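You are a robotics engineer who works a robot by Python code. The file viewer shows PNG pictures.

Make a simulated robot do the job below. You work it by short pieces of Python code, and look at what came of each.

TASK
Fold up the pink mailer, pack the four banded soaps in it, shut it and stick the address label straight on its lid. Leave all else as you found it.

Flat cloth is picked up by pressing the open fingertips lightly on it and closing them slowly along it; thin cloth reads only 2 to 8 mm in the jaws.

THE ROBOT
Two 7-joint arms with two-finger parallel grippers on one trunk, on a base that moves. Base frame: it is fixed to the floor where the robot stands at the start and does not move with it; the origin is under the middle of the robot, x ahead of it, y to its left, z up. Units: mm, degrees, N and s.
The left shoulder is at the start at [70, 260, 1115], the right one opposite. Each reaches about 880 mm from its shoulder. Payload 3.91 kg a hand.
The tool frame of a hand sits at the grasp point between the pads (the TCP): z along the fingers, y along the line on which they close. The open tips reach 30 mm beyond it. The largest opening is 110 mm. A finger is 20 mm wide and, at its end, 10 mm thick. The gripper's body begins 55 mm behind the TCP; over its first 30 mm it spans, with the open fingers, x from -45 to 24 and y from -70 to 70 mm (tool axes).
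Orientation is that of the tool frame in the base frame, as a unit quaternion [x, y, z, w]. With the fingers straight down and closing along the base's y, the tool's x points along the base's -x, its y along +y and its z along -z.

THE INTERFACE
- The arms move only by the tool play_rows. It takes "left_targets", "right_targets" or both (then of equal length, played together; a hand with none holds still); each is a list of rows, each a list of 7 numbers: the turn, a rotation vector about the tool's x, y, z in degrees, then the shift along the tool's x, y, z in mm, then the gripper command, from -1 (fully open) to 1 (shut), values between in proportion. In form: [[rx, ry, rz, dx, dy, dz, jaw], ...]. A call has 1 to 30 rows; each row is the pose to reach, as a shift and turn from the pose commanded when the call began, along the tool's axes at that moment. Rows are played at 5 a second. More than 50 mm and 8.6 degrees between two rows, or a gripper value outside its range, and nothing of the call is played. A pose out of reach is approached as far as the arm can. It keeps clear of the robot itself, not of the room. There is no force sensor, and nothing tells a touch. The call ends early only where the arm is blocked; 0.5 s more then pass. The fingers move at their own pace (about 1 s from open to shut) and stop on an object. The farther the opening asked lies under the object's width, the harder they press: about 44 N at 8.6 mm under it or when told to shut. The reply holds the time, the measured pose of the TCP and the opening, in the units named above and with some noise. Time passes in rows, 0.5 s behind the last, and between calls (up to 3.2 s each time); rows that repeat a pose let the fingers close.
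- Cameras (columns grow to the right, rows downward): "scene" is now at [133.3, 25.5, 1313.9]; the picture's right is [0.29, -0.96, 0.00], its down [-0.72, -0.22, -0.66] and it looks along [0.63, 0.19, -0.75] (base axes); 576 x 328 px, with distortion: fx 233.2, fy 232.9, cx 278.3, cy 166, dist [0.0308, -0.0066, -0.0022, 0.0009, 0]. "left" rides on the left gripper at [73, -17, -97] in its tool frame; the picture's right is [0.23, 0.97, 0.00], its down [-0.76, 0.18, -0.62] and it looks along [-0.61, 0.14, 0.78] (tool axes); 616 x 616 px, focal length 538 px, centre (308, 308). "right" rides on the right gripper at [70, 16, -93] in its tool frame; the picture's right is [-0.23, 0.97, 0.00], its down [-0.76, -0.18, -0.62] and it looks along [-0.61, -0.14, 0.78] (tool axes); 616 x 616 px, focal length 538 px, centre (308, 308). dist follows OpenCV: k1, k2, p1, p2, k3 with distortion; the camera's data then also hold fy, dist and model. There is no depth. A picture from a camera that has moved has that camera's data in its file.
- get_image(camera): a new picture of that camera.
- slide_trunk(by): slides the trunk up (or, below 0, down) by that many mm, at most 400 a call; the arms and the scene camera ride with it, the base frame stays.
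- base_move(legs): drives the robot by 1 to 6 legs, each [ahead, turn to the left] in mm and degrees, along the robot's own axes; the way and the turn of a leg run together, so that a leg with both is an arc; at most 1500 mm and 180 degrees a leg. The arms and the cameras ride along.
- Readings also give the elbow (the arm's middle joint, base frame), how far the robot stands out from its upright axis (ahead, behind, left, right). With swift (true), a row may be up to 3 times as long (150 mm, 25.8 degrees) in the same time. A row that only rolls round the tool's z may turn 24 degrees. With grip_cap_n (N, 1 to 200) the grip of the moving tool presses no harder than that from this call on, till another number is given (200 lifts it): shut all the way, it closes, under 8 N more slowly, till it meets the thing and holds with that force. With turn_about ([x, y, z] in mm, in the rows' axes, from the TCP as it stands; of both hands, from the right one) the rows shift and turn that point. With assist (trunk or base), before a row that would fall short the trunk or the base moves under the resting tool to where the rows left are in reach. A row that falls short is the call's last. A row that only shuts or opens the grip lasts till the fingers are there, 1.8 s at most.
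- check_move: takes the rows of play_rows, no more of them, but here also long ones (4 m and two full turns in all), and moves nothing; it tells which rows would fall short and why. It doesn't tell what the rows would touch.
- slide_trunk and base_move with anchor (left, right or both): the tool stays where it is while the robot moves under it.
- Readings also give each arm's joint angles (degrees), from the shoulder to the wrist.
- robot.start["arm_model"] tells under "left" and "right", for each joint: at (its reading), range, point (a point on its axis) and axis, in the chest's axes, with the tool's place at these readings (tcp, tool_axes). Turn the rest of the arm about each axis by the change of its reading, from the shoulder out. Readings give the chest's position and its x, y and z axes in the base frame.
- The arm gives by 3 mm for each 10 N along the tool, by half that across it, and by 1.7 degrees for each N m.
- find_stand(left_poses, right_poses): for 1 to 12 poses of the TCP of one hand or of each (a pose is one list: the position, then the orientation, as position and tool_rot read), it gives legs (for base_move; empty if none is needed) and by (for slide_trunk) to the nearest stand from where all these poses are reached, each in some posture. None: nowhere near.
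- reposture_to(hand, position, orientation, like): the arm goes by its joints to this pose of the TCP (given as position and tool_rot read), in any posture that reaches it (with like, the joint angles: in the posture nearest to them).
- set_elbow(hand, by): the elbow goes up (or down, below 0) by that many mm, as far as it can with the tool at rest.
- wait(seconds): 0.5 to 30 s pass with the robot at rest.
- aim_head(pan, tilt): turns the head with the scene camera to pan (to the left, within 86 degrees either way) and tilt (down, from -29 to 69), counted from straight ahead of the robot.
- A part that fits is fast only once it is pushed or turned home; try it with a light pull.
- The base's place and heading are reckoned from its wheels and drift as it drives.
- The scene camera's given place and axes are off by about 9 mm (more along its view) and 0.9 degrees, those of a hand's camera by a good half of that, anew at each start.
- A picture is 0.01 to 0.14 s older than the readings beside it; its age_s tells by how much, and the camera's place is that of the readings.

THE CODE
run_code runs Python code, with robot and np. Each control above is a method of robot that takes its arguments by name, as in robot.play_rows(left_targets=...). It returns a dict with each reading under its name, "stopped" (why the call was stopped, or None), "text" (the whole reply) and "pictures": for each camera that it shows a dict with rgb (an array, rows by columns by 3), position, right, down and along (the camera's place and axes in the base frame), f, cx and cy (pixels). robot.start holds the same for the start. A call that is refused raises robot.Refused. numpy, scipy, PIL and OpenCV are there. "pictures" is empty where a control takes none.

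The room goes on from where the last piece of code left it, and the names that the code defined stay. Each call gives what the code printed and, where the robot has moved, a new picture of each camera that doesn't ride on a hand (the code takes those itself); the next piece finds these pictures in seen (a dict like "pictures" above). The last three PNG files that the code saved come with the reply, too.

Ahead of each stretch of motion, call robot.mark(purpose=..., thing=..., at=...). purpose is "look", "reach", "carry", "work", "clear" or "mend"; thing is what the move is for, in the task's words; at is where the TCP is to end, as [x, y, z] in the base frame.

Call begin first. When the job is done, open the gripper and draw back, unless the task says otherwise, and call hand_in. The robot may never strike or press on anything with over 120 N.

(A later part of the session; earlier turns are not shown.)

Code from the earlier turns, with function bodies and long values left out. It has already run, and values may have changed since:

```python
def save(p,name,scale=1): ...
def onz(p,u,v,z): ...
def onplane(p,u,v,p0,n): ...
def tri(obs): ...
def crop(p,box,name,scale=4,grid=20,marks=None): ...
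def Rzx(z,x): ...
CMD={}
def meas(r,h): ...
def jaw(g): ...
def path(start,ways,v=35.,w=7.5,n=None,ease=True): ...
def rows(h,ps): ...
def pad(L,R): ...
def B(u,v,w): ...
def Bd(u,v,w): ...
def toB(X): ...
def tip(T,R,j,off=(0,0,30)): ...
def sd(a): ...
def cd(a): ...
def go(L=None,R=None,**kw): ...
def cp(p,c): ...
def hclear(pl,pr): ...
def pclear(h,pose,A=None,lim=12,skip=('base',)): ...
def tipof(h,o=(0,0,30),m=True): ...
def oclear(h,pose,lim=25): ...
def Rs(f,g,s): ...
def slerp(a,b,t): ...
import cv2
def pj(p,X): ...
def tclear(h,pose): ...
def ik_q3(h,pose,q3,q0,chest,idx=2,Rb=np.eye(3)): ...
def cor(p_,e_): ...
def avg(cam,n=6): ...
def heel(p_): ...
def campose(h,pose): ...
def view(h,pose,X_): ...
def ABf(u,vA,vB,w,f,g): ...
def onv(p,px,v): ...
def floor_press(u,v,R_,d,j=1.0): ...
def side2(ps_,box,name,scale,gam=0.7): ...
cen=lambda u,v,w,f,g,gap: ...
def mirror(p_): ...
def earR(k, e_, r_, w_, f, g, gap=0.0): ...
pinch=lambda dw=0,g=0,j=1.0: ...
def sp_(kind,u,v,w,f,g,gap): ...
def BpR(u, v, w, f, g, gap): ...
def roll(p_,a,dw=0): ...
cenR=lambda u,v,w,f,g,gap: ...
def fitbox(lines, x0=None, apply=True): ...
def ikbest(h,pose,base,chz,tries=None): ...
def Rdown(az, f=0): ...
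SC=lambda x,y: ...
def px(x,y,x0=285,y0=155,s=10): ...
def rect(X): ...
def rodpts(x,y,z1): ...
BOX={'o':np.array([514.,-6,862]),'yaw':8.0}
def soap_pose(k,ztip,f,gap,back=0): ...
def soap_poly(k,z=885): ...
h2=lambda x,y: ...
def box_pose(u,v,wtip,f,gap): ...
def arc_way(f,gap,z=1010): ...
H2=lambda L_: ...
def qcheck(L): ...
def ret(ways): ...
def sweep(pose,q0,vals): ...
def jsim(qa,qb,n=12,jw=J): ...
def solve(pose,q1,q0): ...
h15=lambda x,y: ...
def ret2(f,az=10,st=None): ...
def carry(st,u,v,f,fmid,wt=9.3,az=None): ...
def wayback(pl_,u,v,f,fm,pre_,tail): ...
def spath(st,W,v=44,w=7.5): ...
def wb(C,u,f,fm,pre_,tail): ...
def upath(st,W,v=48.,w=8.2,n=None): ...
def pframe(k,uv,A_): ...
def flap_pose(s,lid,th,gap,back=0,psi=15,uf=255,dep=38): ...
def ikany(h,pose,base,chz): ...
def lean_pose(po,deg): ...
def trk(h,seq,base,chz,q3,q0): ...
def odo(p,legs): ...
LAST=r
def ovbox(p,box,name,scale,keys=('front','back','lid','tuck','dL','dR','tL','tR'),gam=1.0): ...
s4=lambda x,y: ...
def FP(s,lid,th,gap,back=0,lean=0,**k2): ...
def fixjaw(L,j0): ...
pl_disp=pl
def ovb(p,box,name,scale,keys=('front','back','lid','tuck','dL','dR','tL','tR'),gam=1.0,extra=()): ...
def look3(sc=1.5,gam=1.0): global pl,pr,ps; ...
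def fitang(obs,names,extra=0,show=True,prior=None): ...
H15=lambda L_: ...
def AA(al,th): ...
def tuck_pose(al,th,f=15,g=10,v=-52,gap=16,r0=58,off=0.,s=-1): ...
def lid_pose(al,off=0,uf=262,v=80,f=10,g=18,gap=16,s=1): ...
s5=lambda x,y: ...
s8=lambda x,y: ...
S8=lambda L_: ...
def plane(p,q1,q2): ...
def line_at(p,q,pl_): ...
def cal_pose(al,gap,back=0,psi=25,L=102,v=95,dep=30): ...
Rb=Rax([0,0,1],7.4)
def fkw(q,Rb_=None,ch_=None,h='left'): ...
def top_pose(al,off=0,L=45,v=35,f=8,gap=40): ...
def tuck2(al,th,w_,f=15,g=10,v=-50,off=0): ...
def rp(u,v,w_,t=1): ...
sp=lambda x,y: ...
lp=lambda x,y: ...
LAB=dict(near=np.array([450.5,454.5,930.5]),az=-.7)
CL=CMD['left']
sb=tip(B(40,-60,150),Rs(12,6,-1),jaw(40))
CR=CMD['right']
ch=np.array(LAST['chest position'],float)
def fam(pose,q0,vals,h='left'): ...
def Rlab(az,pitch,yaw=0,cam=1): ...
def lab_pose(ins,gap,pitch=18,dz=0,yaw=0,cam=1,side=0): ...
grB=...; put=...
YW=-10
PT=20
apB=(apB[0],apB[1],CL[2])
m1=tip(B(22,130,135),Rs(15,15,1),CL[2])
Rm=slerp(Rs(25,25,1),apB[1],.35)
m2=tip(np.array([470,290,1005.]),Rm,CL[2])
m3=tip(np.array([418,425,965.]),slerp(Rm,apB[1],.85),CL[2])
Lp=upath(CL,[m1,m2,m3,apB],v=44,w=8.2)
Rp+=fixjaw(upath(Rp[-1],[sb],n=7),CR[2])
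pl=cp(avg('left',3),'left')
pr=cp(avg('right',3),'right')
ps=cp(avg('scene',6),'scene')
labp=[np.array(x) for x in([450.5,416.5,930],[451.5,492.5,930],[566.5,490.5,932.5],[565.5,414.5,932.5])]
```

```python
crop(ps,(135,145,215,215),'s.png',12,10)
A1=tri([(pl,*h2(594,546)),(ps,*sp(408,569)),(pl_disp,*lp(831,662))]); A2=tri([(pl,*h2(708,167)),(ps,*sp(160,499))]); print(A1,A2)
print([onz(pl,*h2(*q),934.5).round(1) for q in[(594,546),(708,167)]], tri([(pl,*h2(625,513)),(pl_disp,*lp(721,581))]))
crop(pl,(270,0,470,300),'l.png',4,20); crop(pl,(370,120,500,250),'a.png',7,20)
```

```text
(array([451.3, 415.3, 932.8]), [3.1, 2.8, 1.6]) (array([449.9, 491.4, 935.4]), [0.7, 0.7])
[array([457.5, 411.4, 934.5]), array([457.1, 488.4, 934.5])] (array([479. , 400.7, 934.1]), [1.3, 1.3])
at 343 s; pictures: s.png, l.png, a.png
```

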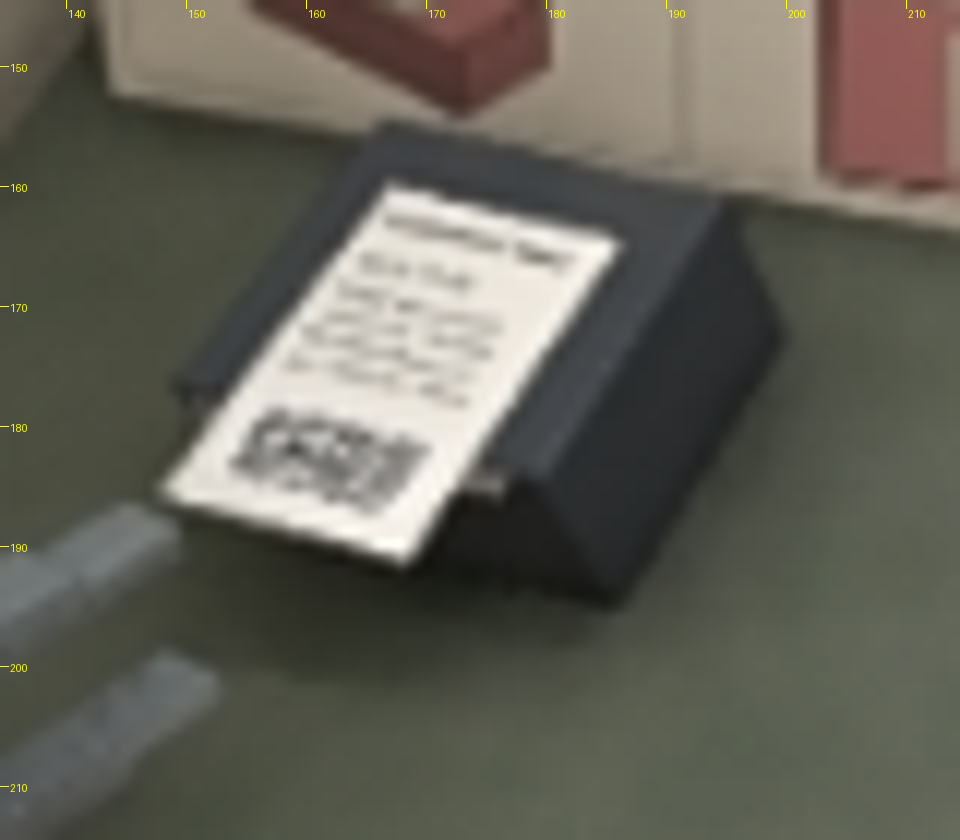

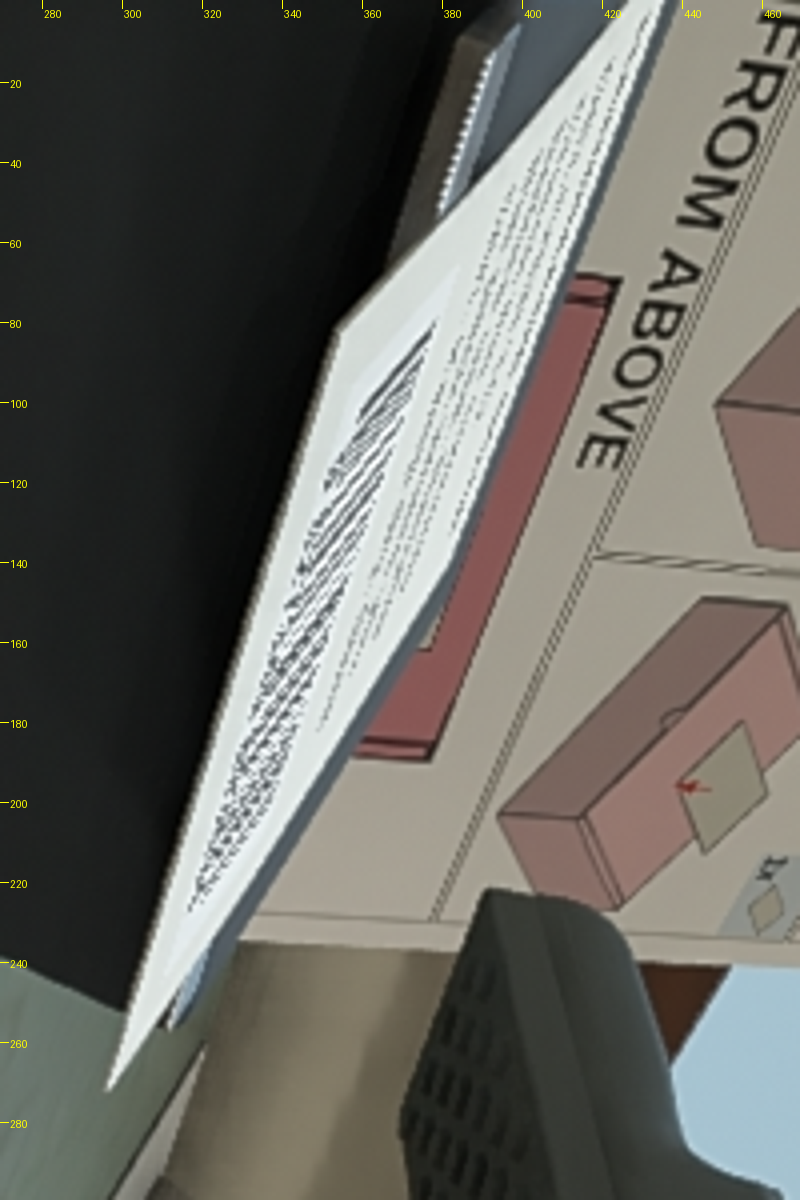

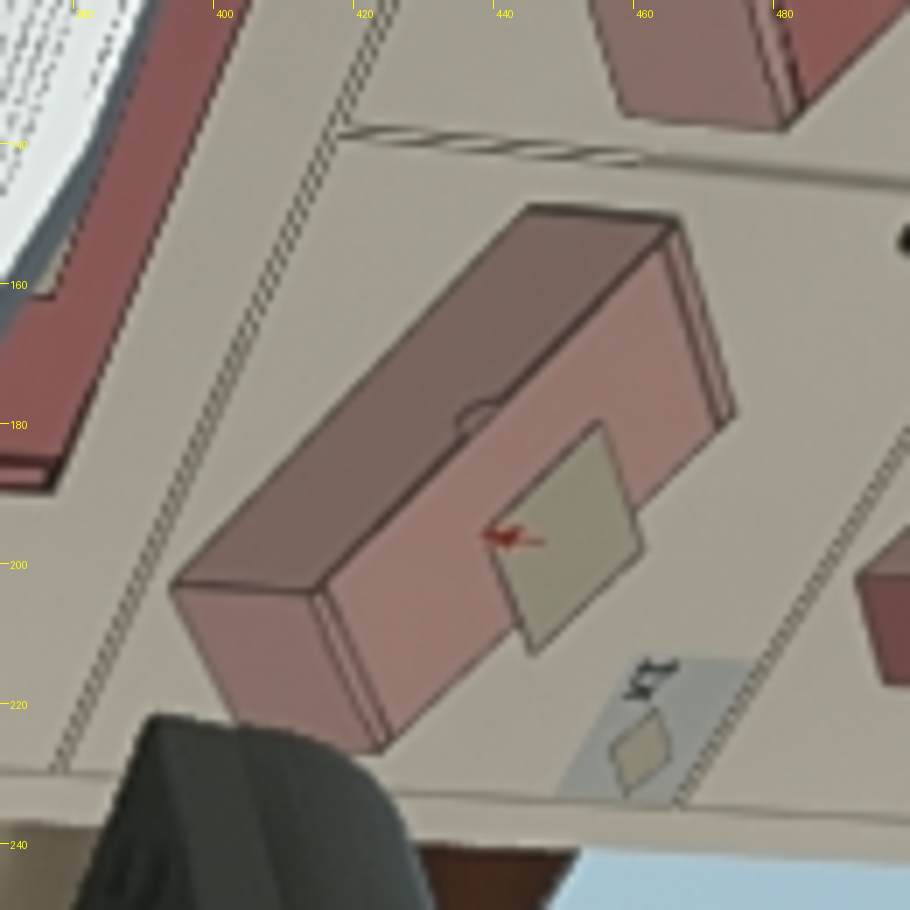

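```python
LAB=dict(near=np.array([451.5,453.,935.]),az=-.6)
e=np.array([-.8,1.,1.5]); PT=3
g1=cor(lab_pose(-8,30,dz=1,yaw=YW,pitch=7,side=1),e); g2=cor(lab_pose(15.5,22,dz=0,yaw=YW,pitch=PT),e)
print(tclear('left',g2))
Lp=fixjaw(path(CMD['left'],[g1,g2],v=14,w=6),CMD['left'][2]); print([round((1-j)*55) for _,_,j in Lp])
robot.mark(purpose='reach',thing='address label',at=[float(x) for x in g2[0]])
r=go(Lp)
pl=cp(avg('left',3),'left'); ps=cp(avg('scene',6),'scene'); p_,R_=meas(LAST,'left'); T=p_+30*R_[:,2]; print(T)
ovb(pl,(0,0,616,616),'l.png',2,keys=(),extra=[[p_+R_@np.array(o,float) for o in((-10,0,30),(10,0,30),(10,0,10),(-10,0,10))]]); crop(ps,(125,145,205,215),'s.png',10,10)
```

```text
{'f+': 84, 'f-': 49, 'body': 8, 'cam': 35, 'wrist': 74}
[40, 35, 31, 27, 27, 22]
every row is in reach
left at [437.5 458.4 935.6] err [-0.9  1.   0.6] aerr 0.2 gap 23.3 q [  26.   55. -104.   66.   72.    7.   -8.]
right at [ 560.3  -53.8 1040.2] err [-2.1  0.1 -1. ] aerr 0.2 gap 40.1 q [  96.    7. -122.   95.  -53.   -9.    1.]
chest [17.1, -63.3, 1399.8] t 345.3 stopped None
[466.9 452.8 934.1]
at 345 s; pictures: scene, l.png, s.png
```

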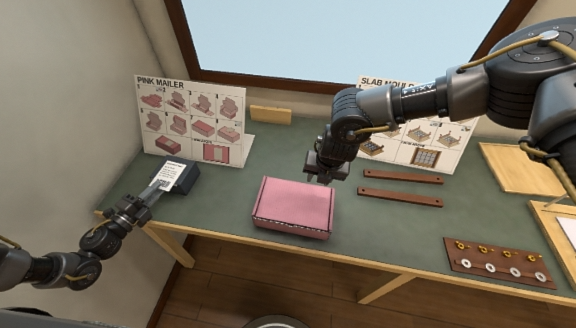

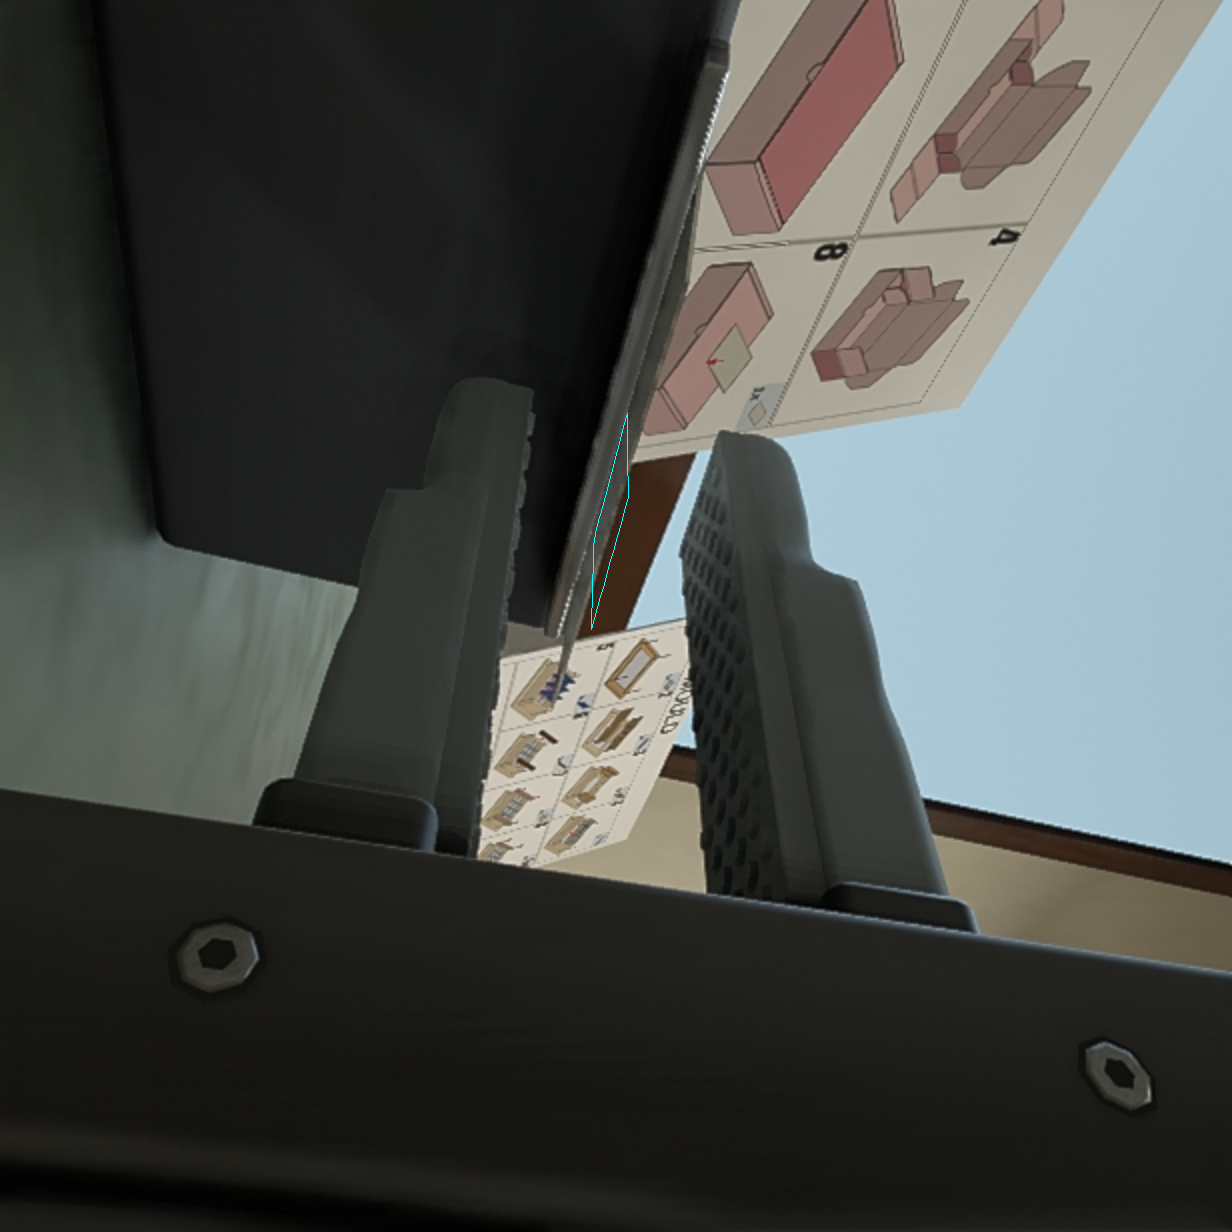

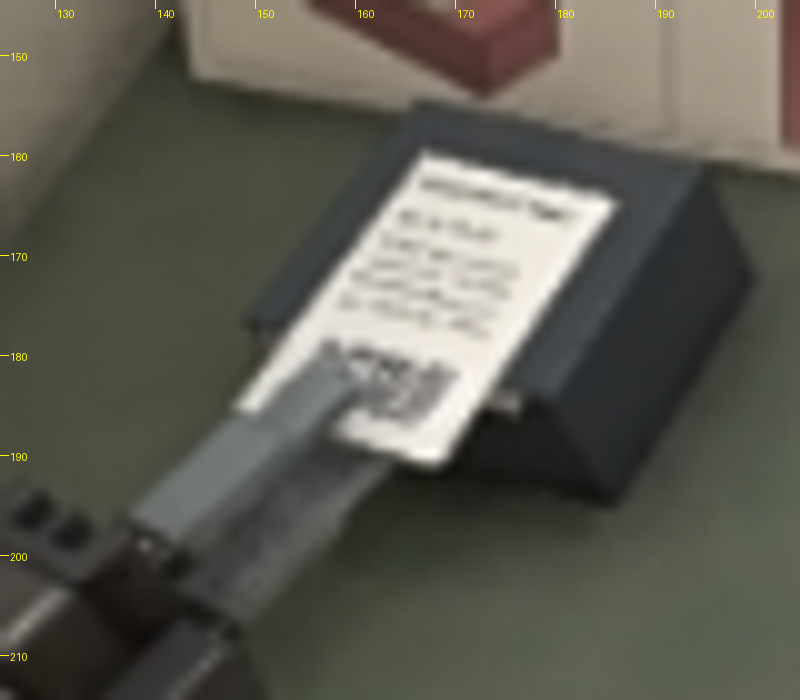

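```python
C=CMD['left']
robot.mark(purpose='reach',thing='address label',at=[float(x) for x in C[0]])
r=go([(C[0],C[1],1.)],None,grip_cap_n=20)
pg=meas(LAST,'left'); C=CMD['left']
Lp=[(C[0]+np.array(d,float),C[1],1.) for d in((-1.5,0,3),(-6,0,10),(-13,-3,22),(-18,-10,34))]
robot.mark(purpose='carry',thing='address label',at=[float(x) for x in put[0]])
r=go(Lp)
pl=cp(avg('left',3),'left'); ps=cp(avg('scene',8),'scene')
save(pl,'l.png',1.5); crop(ps,(120,140,210,220),'s.png',10,10)
```

```text
every row is in reach
left at [437.1 458.4 936.9] err [-1.3  1.   1.9] aerr 0.5 gap 0.6 q [  26.   54. -104.   66.   72.    7.   -8.]
right at [ 560.2  -54.2 1040.3] err [-2.2 -0.3 -0.9] aerr 0.2 gap 40.1 q [  96.    7. -122.   95.  -53.   -9.    1.]
chest [17.0, -63.8, 1399.8] t 346.6 stopped None
every row is in reach
left at [418.5 448.1 969.7] err [-1.9  0.7  0.7] aerr 0.0 gap 0.6 q [  25.   62. -102.   81.   69.    6.  -17.]
right at [ 560.1  -53.7 1040.3] err [-2.3  0.2 -0.9] aerr 0.2 gap 40.1 q [  96.    7. -122.   95.  -53.   -9.    1.]
chest [17.0, -63.3, 1399.9] t 347.9 stopped None
at 348 s; pictures: scene, l.png, s.png
```

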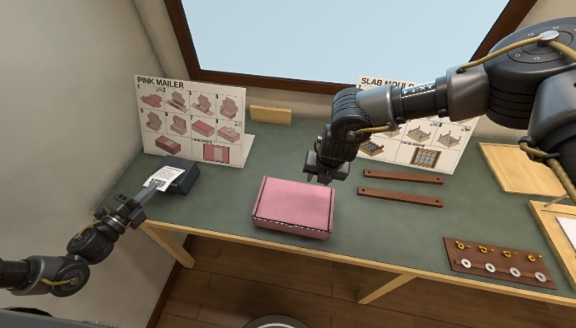

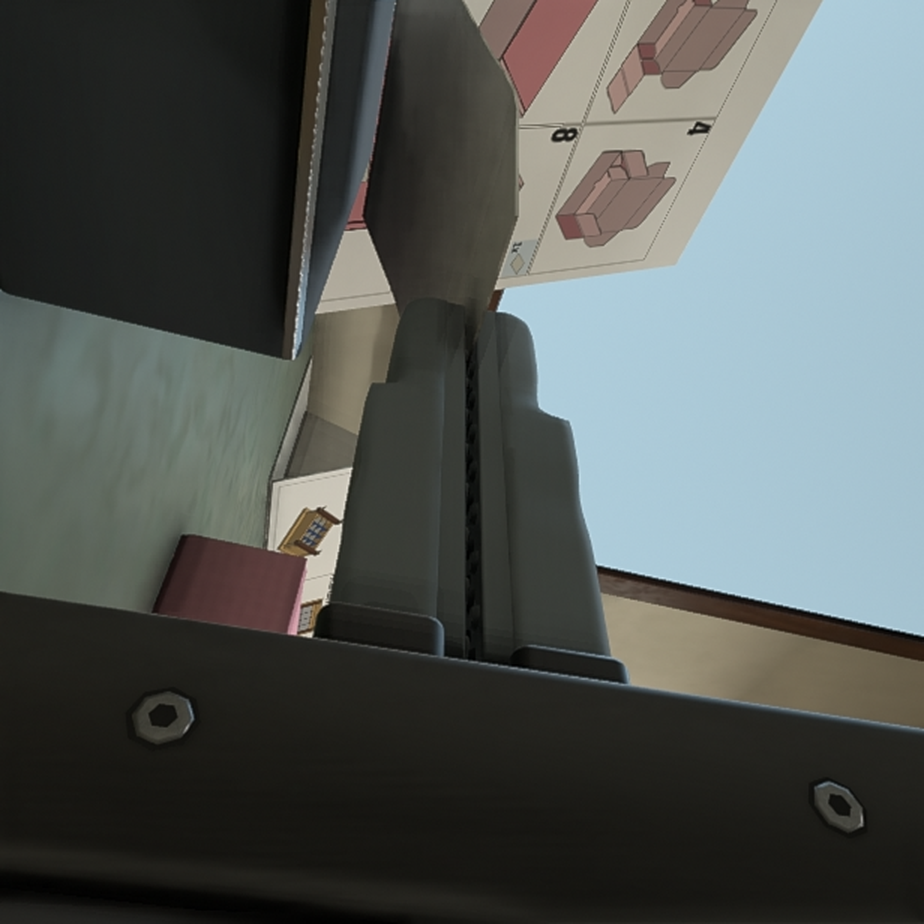

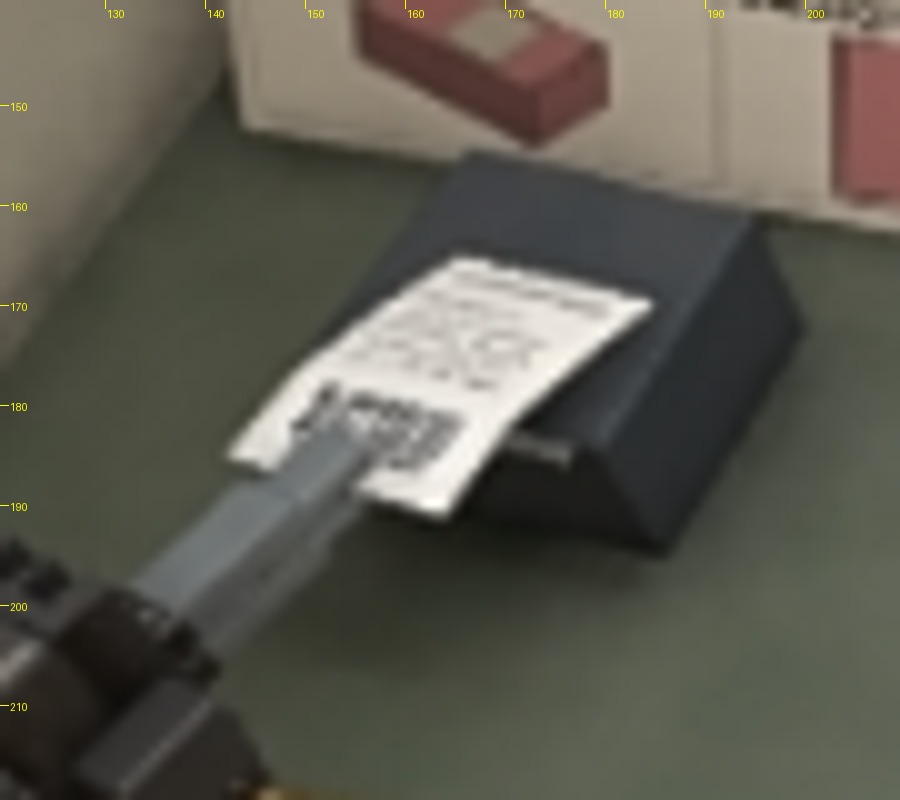

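```python
pr=cp(avg('right',4),'right')
def edge_pts(p,P0,P1,n=14,half=6,sign=0):
    g=cv2.GaussianBlur(p['rgb'].astype(np.float32).mean(2),(0,0),.8); a=np.array(pj(p,P0)); b=np.array(pj(p,P1)); d=(b-a)/np.linalg.norm(b-a); nn=np.array([-d[1],d[0]]); out=[]
    from scipy.ndimage import map_coordinates as mc
    for t in np.linspace(0,1,n):
        c=np.array(pj(p,P0+(P1-P0)*t)); s=np.arange(-half,half+.01,.25); Q=c+s[:,None]*nn
        if Q.min()<1 or Q[:,0].max()>g.shape[1]-2 or Q[:,1].max()>g.shape[0]-2: continue
        v=mc(g,[Q[:,1],Q[:,0]],order=1); dv=np.gradient(v); k=np.argmax(np.abs(dv) if sign==0 else sign*dv); out.append(Q[k])
    return np.array(out)
ovb(pr,(0,0,616,616),'r.png',2,keys=('lid',))
lidc=[toB(onz(pr,*h15(*q),932.3)) for q in[(695,90),(725,430),(148,618),(2,322),(380,604),(620,585),(100,213),(600,107)]]; print(np.round(lidc,1))
hvB=tip(B(-41,-20,138),Rlab(BOX['yaw'],6,YW),1.); C=CMD['left']
Lp=upath(C,[tip(np.array([445,390,1005.]),slerp(C[1],hvB[1],.2),1.),tip(np.array([462,180,1010.]),slerp(C[1],hvB[1],.65),1.),hvB],v=42)
print(len(Lp),[hclear(p,CMD['right'])[0] for p in Lp[-3:]])
robot.mark(purpose='carry',thing='address label',at=[float(x) for x in tip(B(-41,-20,84),hvB[1],1.)[0]])
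r=go(Lp); print(LAST['left_elbow'])
pl=cp(avg('left',3),'left'); pr=cp(avg('right',4),'right'); ps=cp(avg('scene',8),'scene')
save(pl,'l.png',1.5); ovb(pr,(0,0,616,616),'r.png',2,keys=('lid',)); ovb(ps,(235,160,345,255),'s.png',10,keys=('lid',))
```

```text
[[  73.1 -110.1   70.3]
 [ -20.8 -111.3   70.3]
 [ -72.2  105.8   70.3]
 [  48.2  108.    70.3]
 [ -74.1   11.3   70.3]
 [ -73.9  -74.2   70.3]
 [  74.    59.5   70.3]
 [  73.8  -86.9   70.3]]
13 [83.9, 72.7, 69.6]
every row is in reach
left at [ 454.1   -9.7 1003.5] err [-2.1  0.6  0.4] aerr 0.1 gap 0.0 q [ 12.  10. -84. 100.  69. -19. -85.]
right at [ 561.1  -52.6 1041.4] err [-1.3  1.3  0.2] aerr 0.2 gap 40.1 q [  96.    7. -122.   95.  -53.   -9.    1.]
chest [17.2, -63.1, 1399.8] t 351.0 stopped None
[134.9, 251.0, 1030.8]
at 351 s; pictures: scene, l.png, r.png, s.png
```

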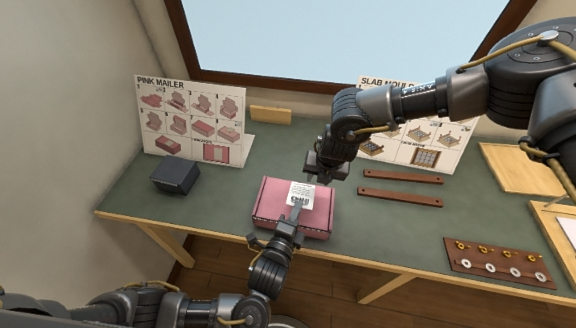

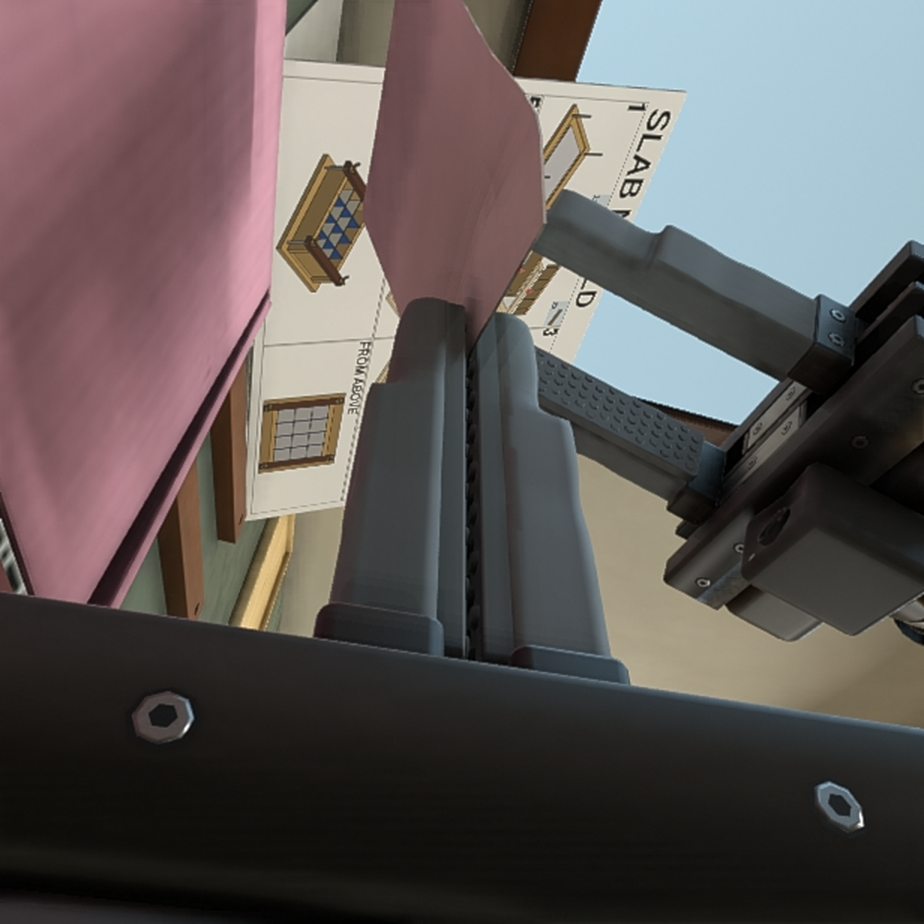

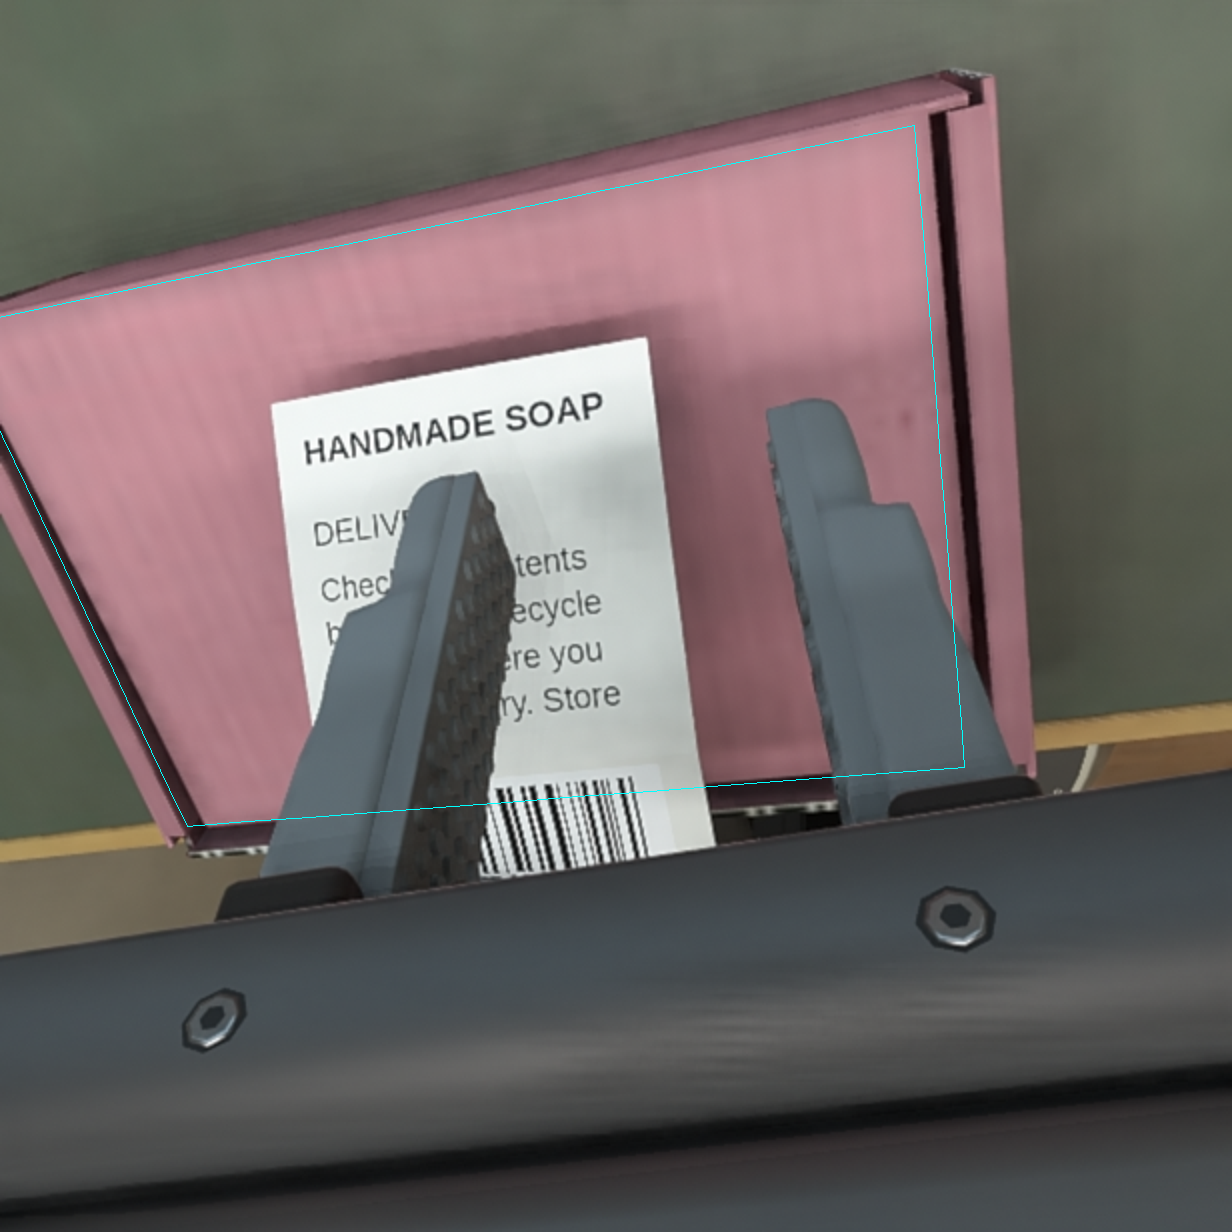

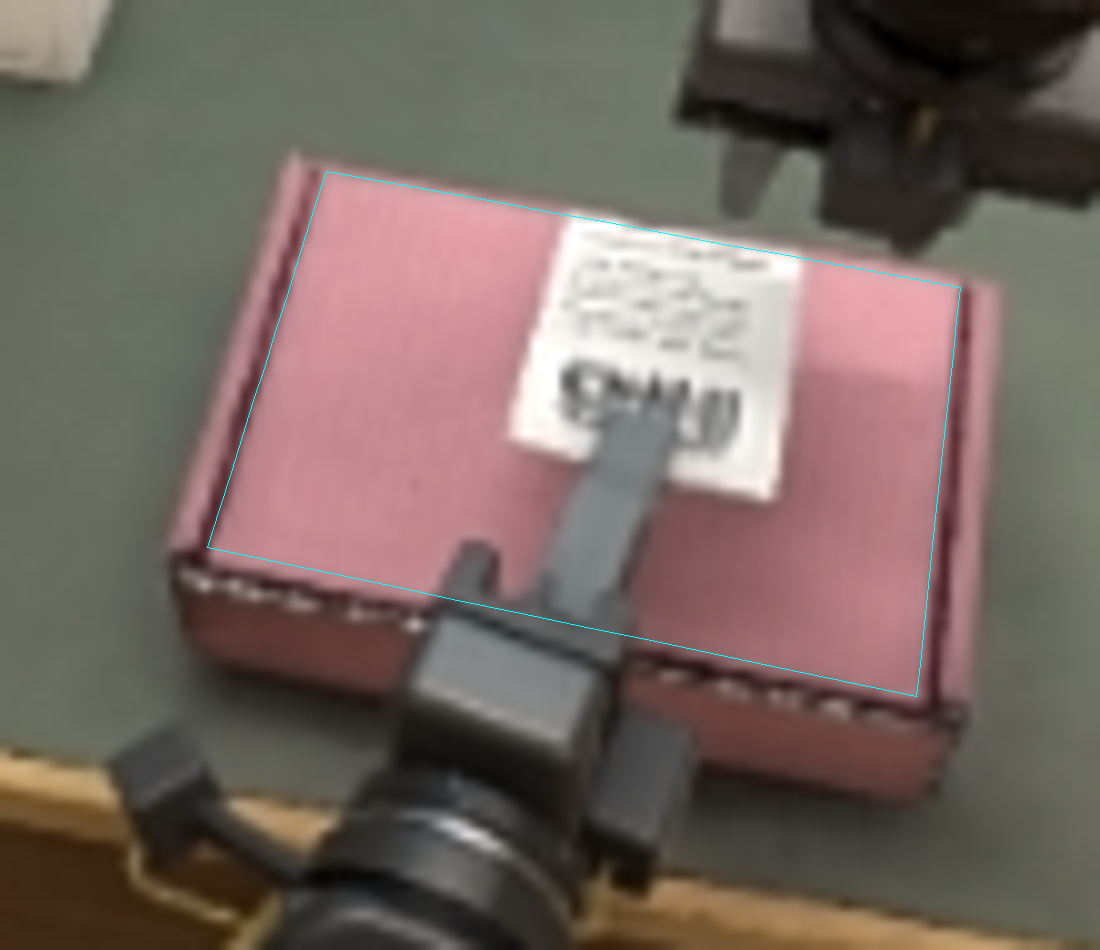

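```python
from scipy.optimize import brentq
qa,qb=h2(271,404),h2(647,338)
zf=brentq(lambda z:np.linalg.norm(onz(pr,*qa,z)-onz(pr,*qb,z))-76.2,935,1030); Fa,Fb=toB(onz(pr,*qa,zf)),toB(onz(pr,*qb,zf))
print('far edge',Fa.round(1),Fb.round(1),'yaw',np.degrees(np.arctan2(Fb[0]-Fa[0],Fa[1]-Fb[1])))
print('tri',[ (toB(x[0]).round(1),x[1]) for x in(tri([(pr,*qa),(ps,*px(566,213,235,160,10))]),tri([(pr,*qb),(ps,*px(803,254,235,160,10))]))])
def lfit(p,P0,P1,**k):
    Q=edge_pts(p,P0,P1,**k); X=np.array([toB(onz(p,*q,P0[2])) for q in Q]); return X
for nm,a,b,sg in(('right gap',(68,-111,70.3),(-15,-111,70.3),0),('left gap',(40,107,70.3),(-68,107,70.3),0),('front',(-74,100,70.3),(-74,84,70.3),0),('front2',(-74,-62,70.3),(-74,-80,70.3),0)):
    print(nm,lfit(pr,B(*a),B(*b),n=5,half=3).round(1)[:,:2].tolist())
for nm,a,b in(('rear foot',(77.5,90,0),(77.5,-105,0)),):
    print(nm,lfit(pr,B(*a),B(*b),n=6,half=4).round(1)[:,:2].tolist())
p_,R_=meas(LAST,'left'); zt=(p_+30*R_[:,2])[2]; print('tip',tipof('left'))
Na,Nb=toB(onz(ps,*px(507,438,235,160,10),zt+1.5)),toB(onz(ps,*px(773,501,235,160,10),zt+1.5)); print('near',Na.round(1),Nb.round(1),np.degrees(np.arctan2(Nb[0]-Na[0],Na[1]-Nb[1])))
print('lid by scene',[toB(onz(ps,*px(*q,235,160,10),932.3)).round(1) for q in[(207,549),(922,696),(322,165),(966,282)]])
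print('right side edge of label',[toB(onplane(pr,*h2(*q),B(0,Fb[1],0),Bd(0,1,0))).round(1) for q in[(665,470),(688,640),(715,845)]])
```

```text
far edge [ 49.7  18.8 100.8] [ 49.7 -57.4 100.8] yaw 0.03435153187609157
tri [(array([ 50.5,  20.1, 101.7]), [1.7, 1.7]), (array([ 50.6, -56.6, 104. ]), [1.3, 1.3])]
right gap [[67.9, -111.4], [47.1, -111.9], [26.4, -112.2], [5.7, -112.2], [-15.1, -112.3]]
left gap [[40.2, 106.1], [13.5, 105.1], [-14.6, 109.0], [-41.6, 109.0], [-68.7, 109.1]]
front [[-72.8, 99.6], [-72.9, 95.6], [-72.6, 91.5], [-72.8, 87.6], [-72.4, 83.5]]
front2 [[-75.9, -61.9], [-72.1, -66.6], [-75.9, -70.9], [-75.9, -75.4], [-73.1, -80.0]]
rear foot [[75.4, 90.4], [75.5, 51.2], [76.1, 12.1], [76.3, -27.0], [77.8, -66.0], [78.3, -104.9]]
tip [-43.  -19.3 138.4]
near [-54.3  19.6 139.9] [-57.4 -56.7 139.9] -2.316309009821878
lid by scene [array([-74.4, 108.6,  70.3]), array([ -73.3, -110.2,   70.3]), array([ 74.4, 110.9,  70.3]), array([  74.8, -110.4,   70.3])]
right side edge of label [array([ 27.1, -57.4, 108.7]), array([ -2.9, -57.4, 119.3]), array([-40.1, -57.4, 133.4])]
at 351 s; pictures: none, as the robot has not moved
```

```python
eL=np.array([-2.1,.6,.4]); eR=np.array([-1.5,.8,0.])
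def lp_(u,w_,pt,gap=None): return cor(tip(B(u,-19.5,w_),Rlab(BOX['yaw']+.2,pt,YW),1. if gap is None else jaw(gap)),eL)
def dab(u,w_,f=4,v=-19.5,gap=40): return cor(tip(B(u,v,w_),Rs(f,0,-1),CMD['right'][2] if gap==40 else jaw(gap)),eR)
Lq=[lp_(-41,133,6),lp_(-38,121,6),lp_(-37.3,111,6),lp_(-37.6,104,6.5),lp_(-39,97,7.5),lp_(-40.5,91,9),lp_(-41.3,87,10),lp_(-41.5,85.5,10)]
CR=CMD['right']; Rq=[CR]*2+path(CR,[dab(42,125,f=7,v=-32),dab(42,84)],n=7)+[dab(42,74),dab(42,69),dab(42,67),dab(42,67)]
print([hclear(a,b)[0] for a,b in zip(*pad(Lq,Rq))],pclear('left',Lq[-1],lim=8))
robot.mark(purpose='carry',thing='address label',at=[float(x) for x in Lq[-1][0]])
r=go(Lq,Rq); print(tipof('left'),tipof('right'))
pl=cp(avg('left',3),'left'); pr=cp(avg('right',4),'right'); ps=cp(avg('scene',8),'scene')
tgtL=[B(57,18.5,70.5),B(57,-57.5,70.5),B(-57,-57.5,70.5),B(-57,18.5,70.5)]
save(pl,'l.png',1.5); ovb(pr,(0,0,616,616),'r.png',1.5,keys=('lid',),extra=[tgtL]); ovb(ps,(235,160,345,255),'s.png',8,keys=('lid',),extra=[tgtL])
```

```text
[68.5, 68.3, 70.3, 70.2, 70.9, 70.8, 70.2, 69.7, 69.3, 67.4, 62.9, 61.2, 61.2] {'f-/front': 6.3, 'f-/lid': 5.6}
every row is in reach
left at [457.4 -10.7 953.5] err [-0.6 -0.2  1.3] aerr 0.2 gap 0.0 q [ 12.  10. -84.  92.  65. -20. -77.]
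right at [566.5 -11.7 964.5] err [-1.6 -0.9  5.6] aerr 0.0 gap 40.1 q [  86.   -6. -126.   68.  -55.    5.   -7.]
chest [16.8, -64.0, 1399.2] t 353.8 stopped None
[-40.1 -20.4  86.4] [ 41.9 -21.2  72.6]
at 354 s; pictures: scene, l.png, r.png, s.png
```

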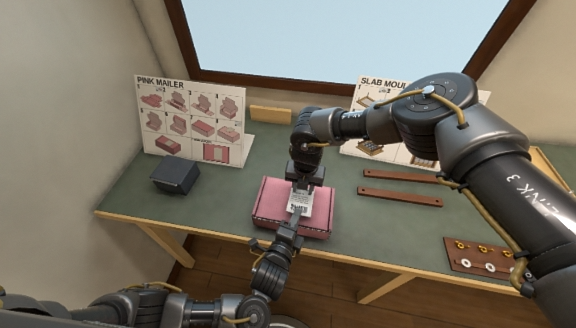

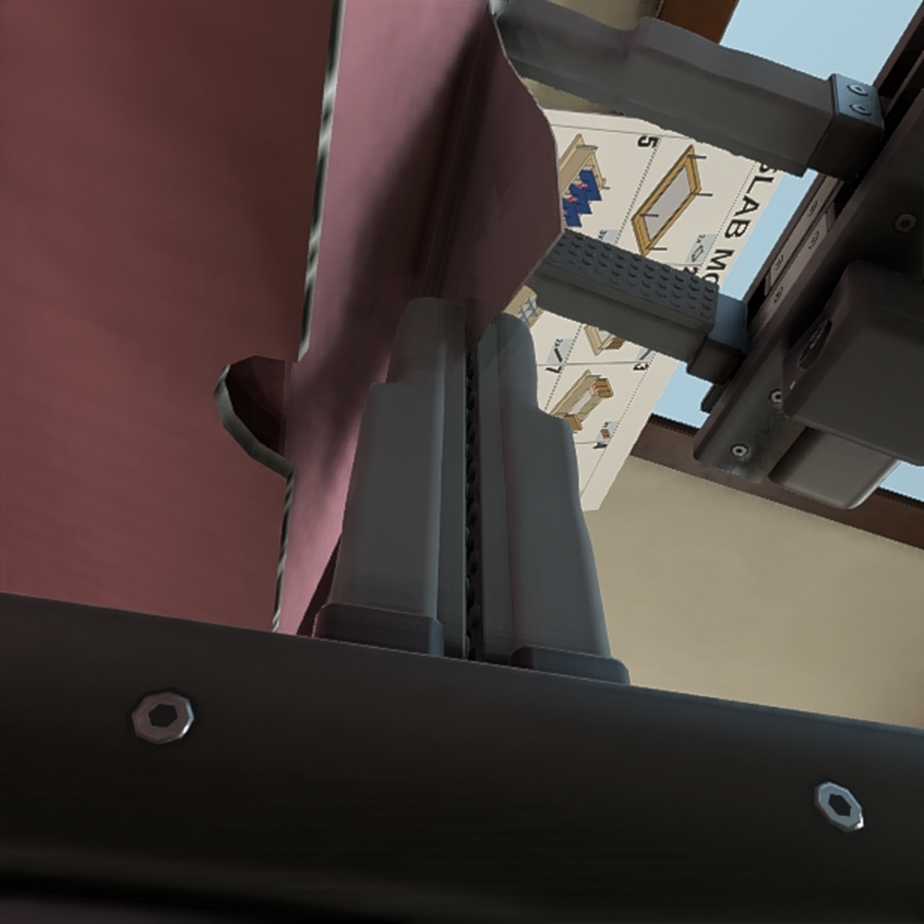

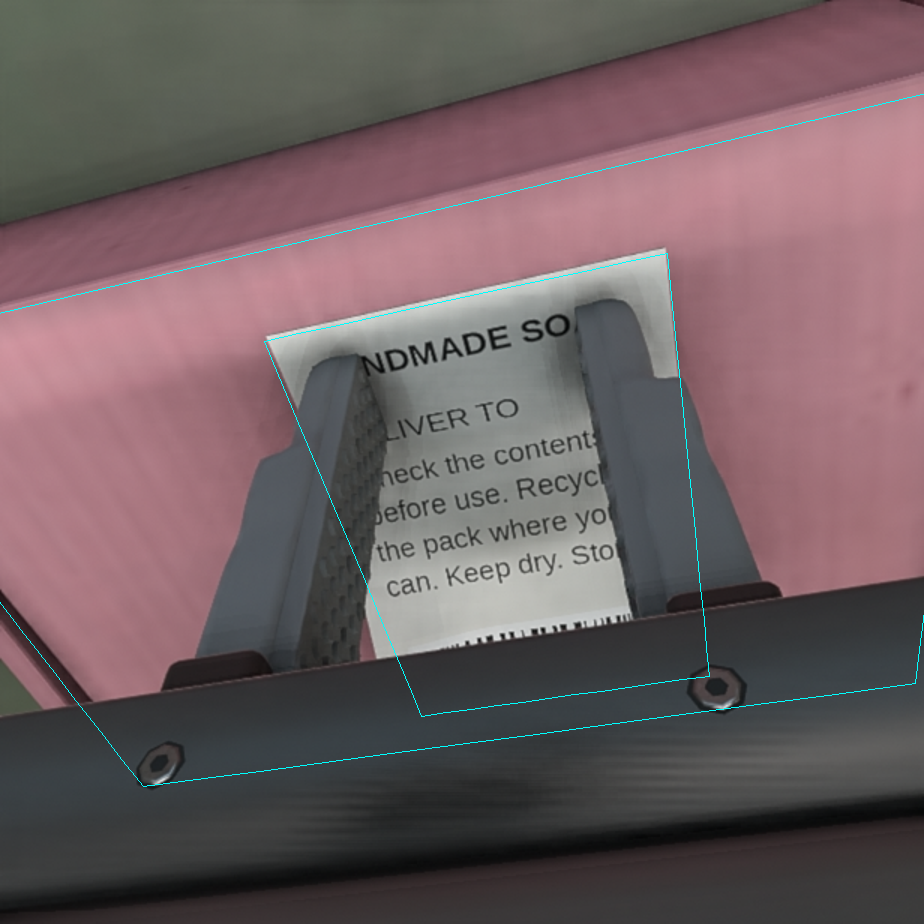

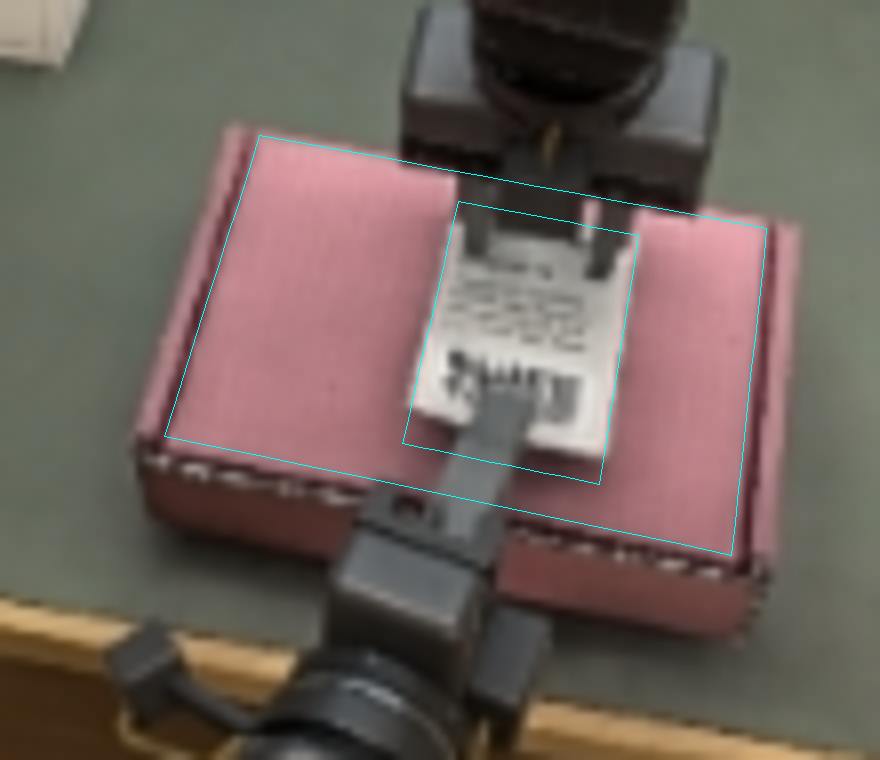

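```python
Lq=[lp_(-41.5,88,10,7),lp_(-48,89,10,7),lp_(-62,90,10,7),lp_(-82,93,10,7),lp_(-100,98,10,7),lp_(-108,100,10,7)]
robot.mark(purpose='clear',thing='address label',at=[float(x) for x in Lq[-1][0]])
r=go(Lq); print(tipof('left'),tipof('right'))
pl=cp(avg('left',3),'left'); pr=cp(avg('right',4),'right'); ps=cp(avg('scene',8),'scene')
save(pl,'l.png',2); ovb(pr,(0,0,616,616),'r.png',1.5,keys=(),extra=[tgtL]); ovb(ps,(235,160,345,255),'s.png',8,keys=(),extra=[tgtL])
```

```text
every row is in reach
left at [389.5 -12.9 967.7] err [-2.1  0.7  1. ] aerr 0.3 gap 6.8 q [  4.  11. -85. 101.  70. -15. -87.]
right at [566.4 -11.6 964.5] err [-1.7 -0.8  5.6] aerr 0.0 gap 40.1 q [  86.   -6. -126.   68.  -55.    4.   -7.]
chest [16.3, -64.0, 1399.2] t 355.4 stopped None
[-108.   -19.5  100.5] [ 41.8 -21.1  72.6]
at 355 s; pictures: scene, l.png, r.png, s.png
```

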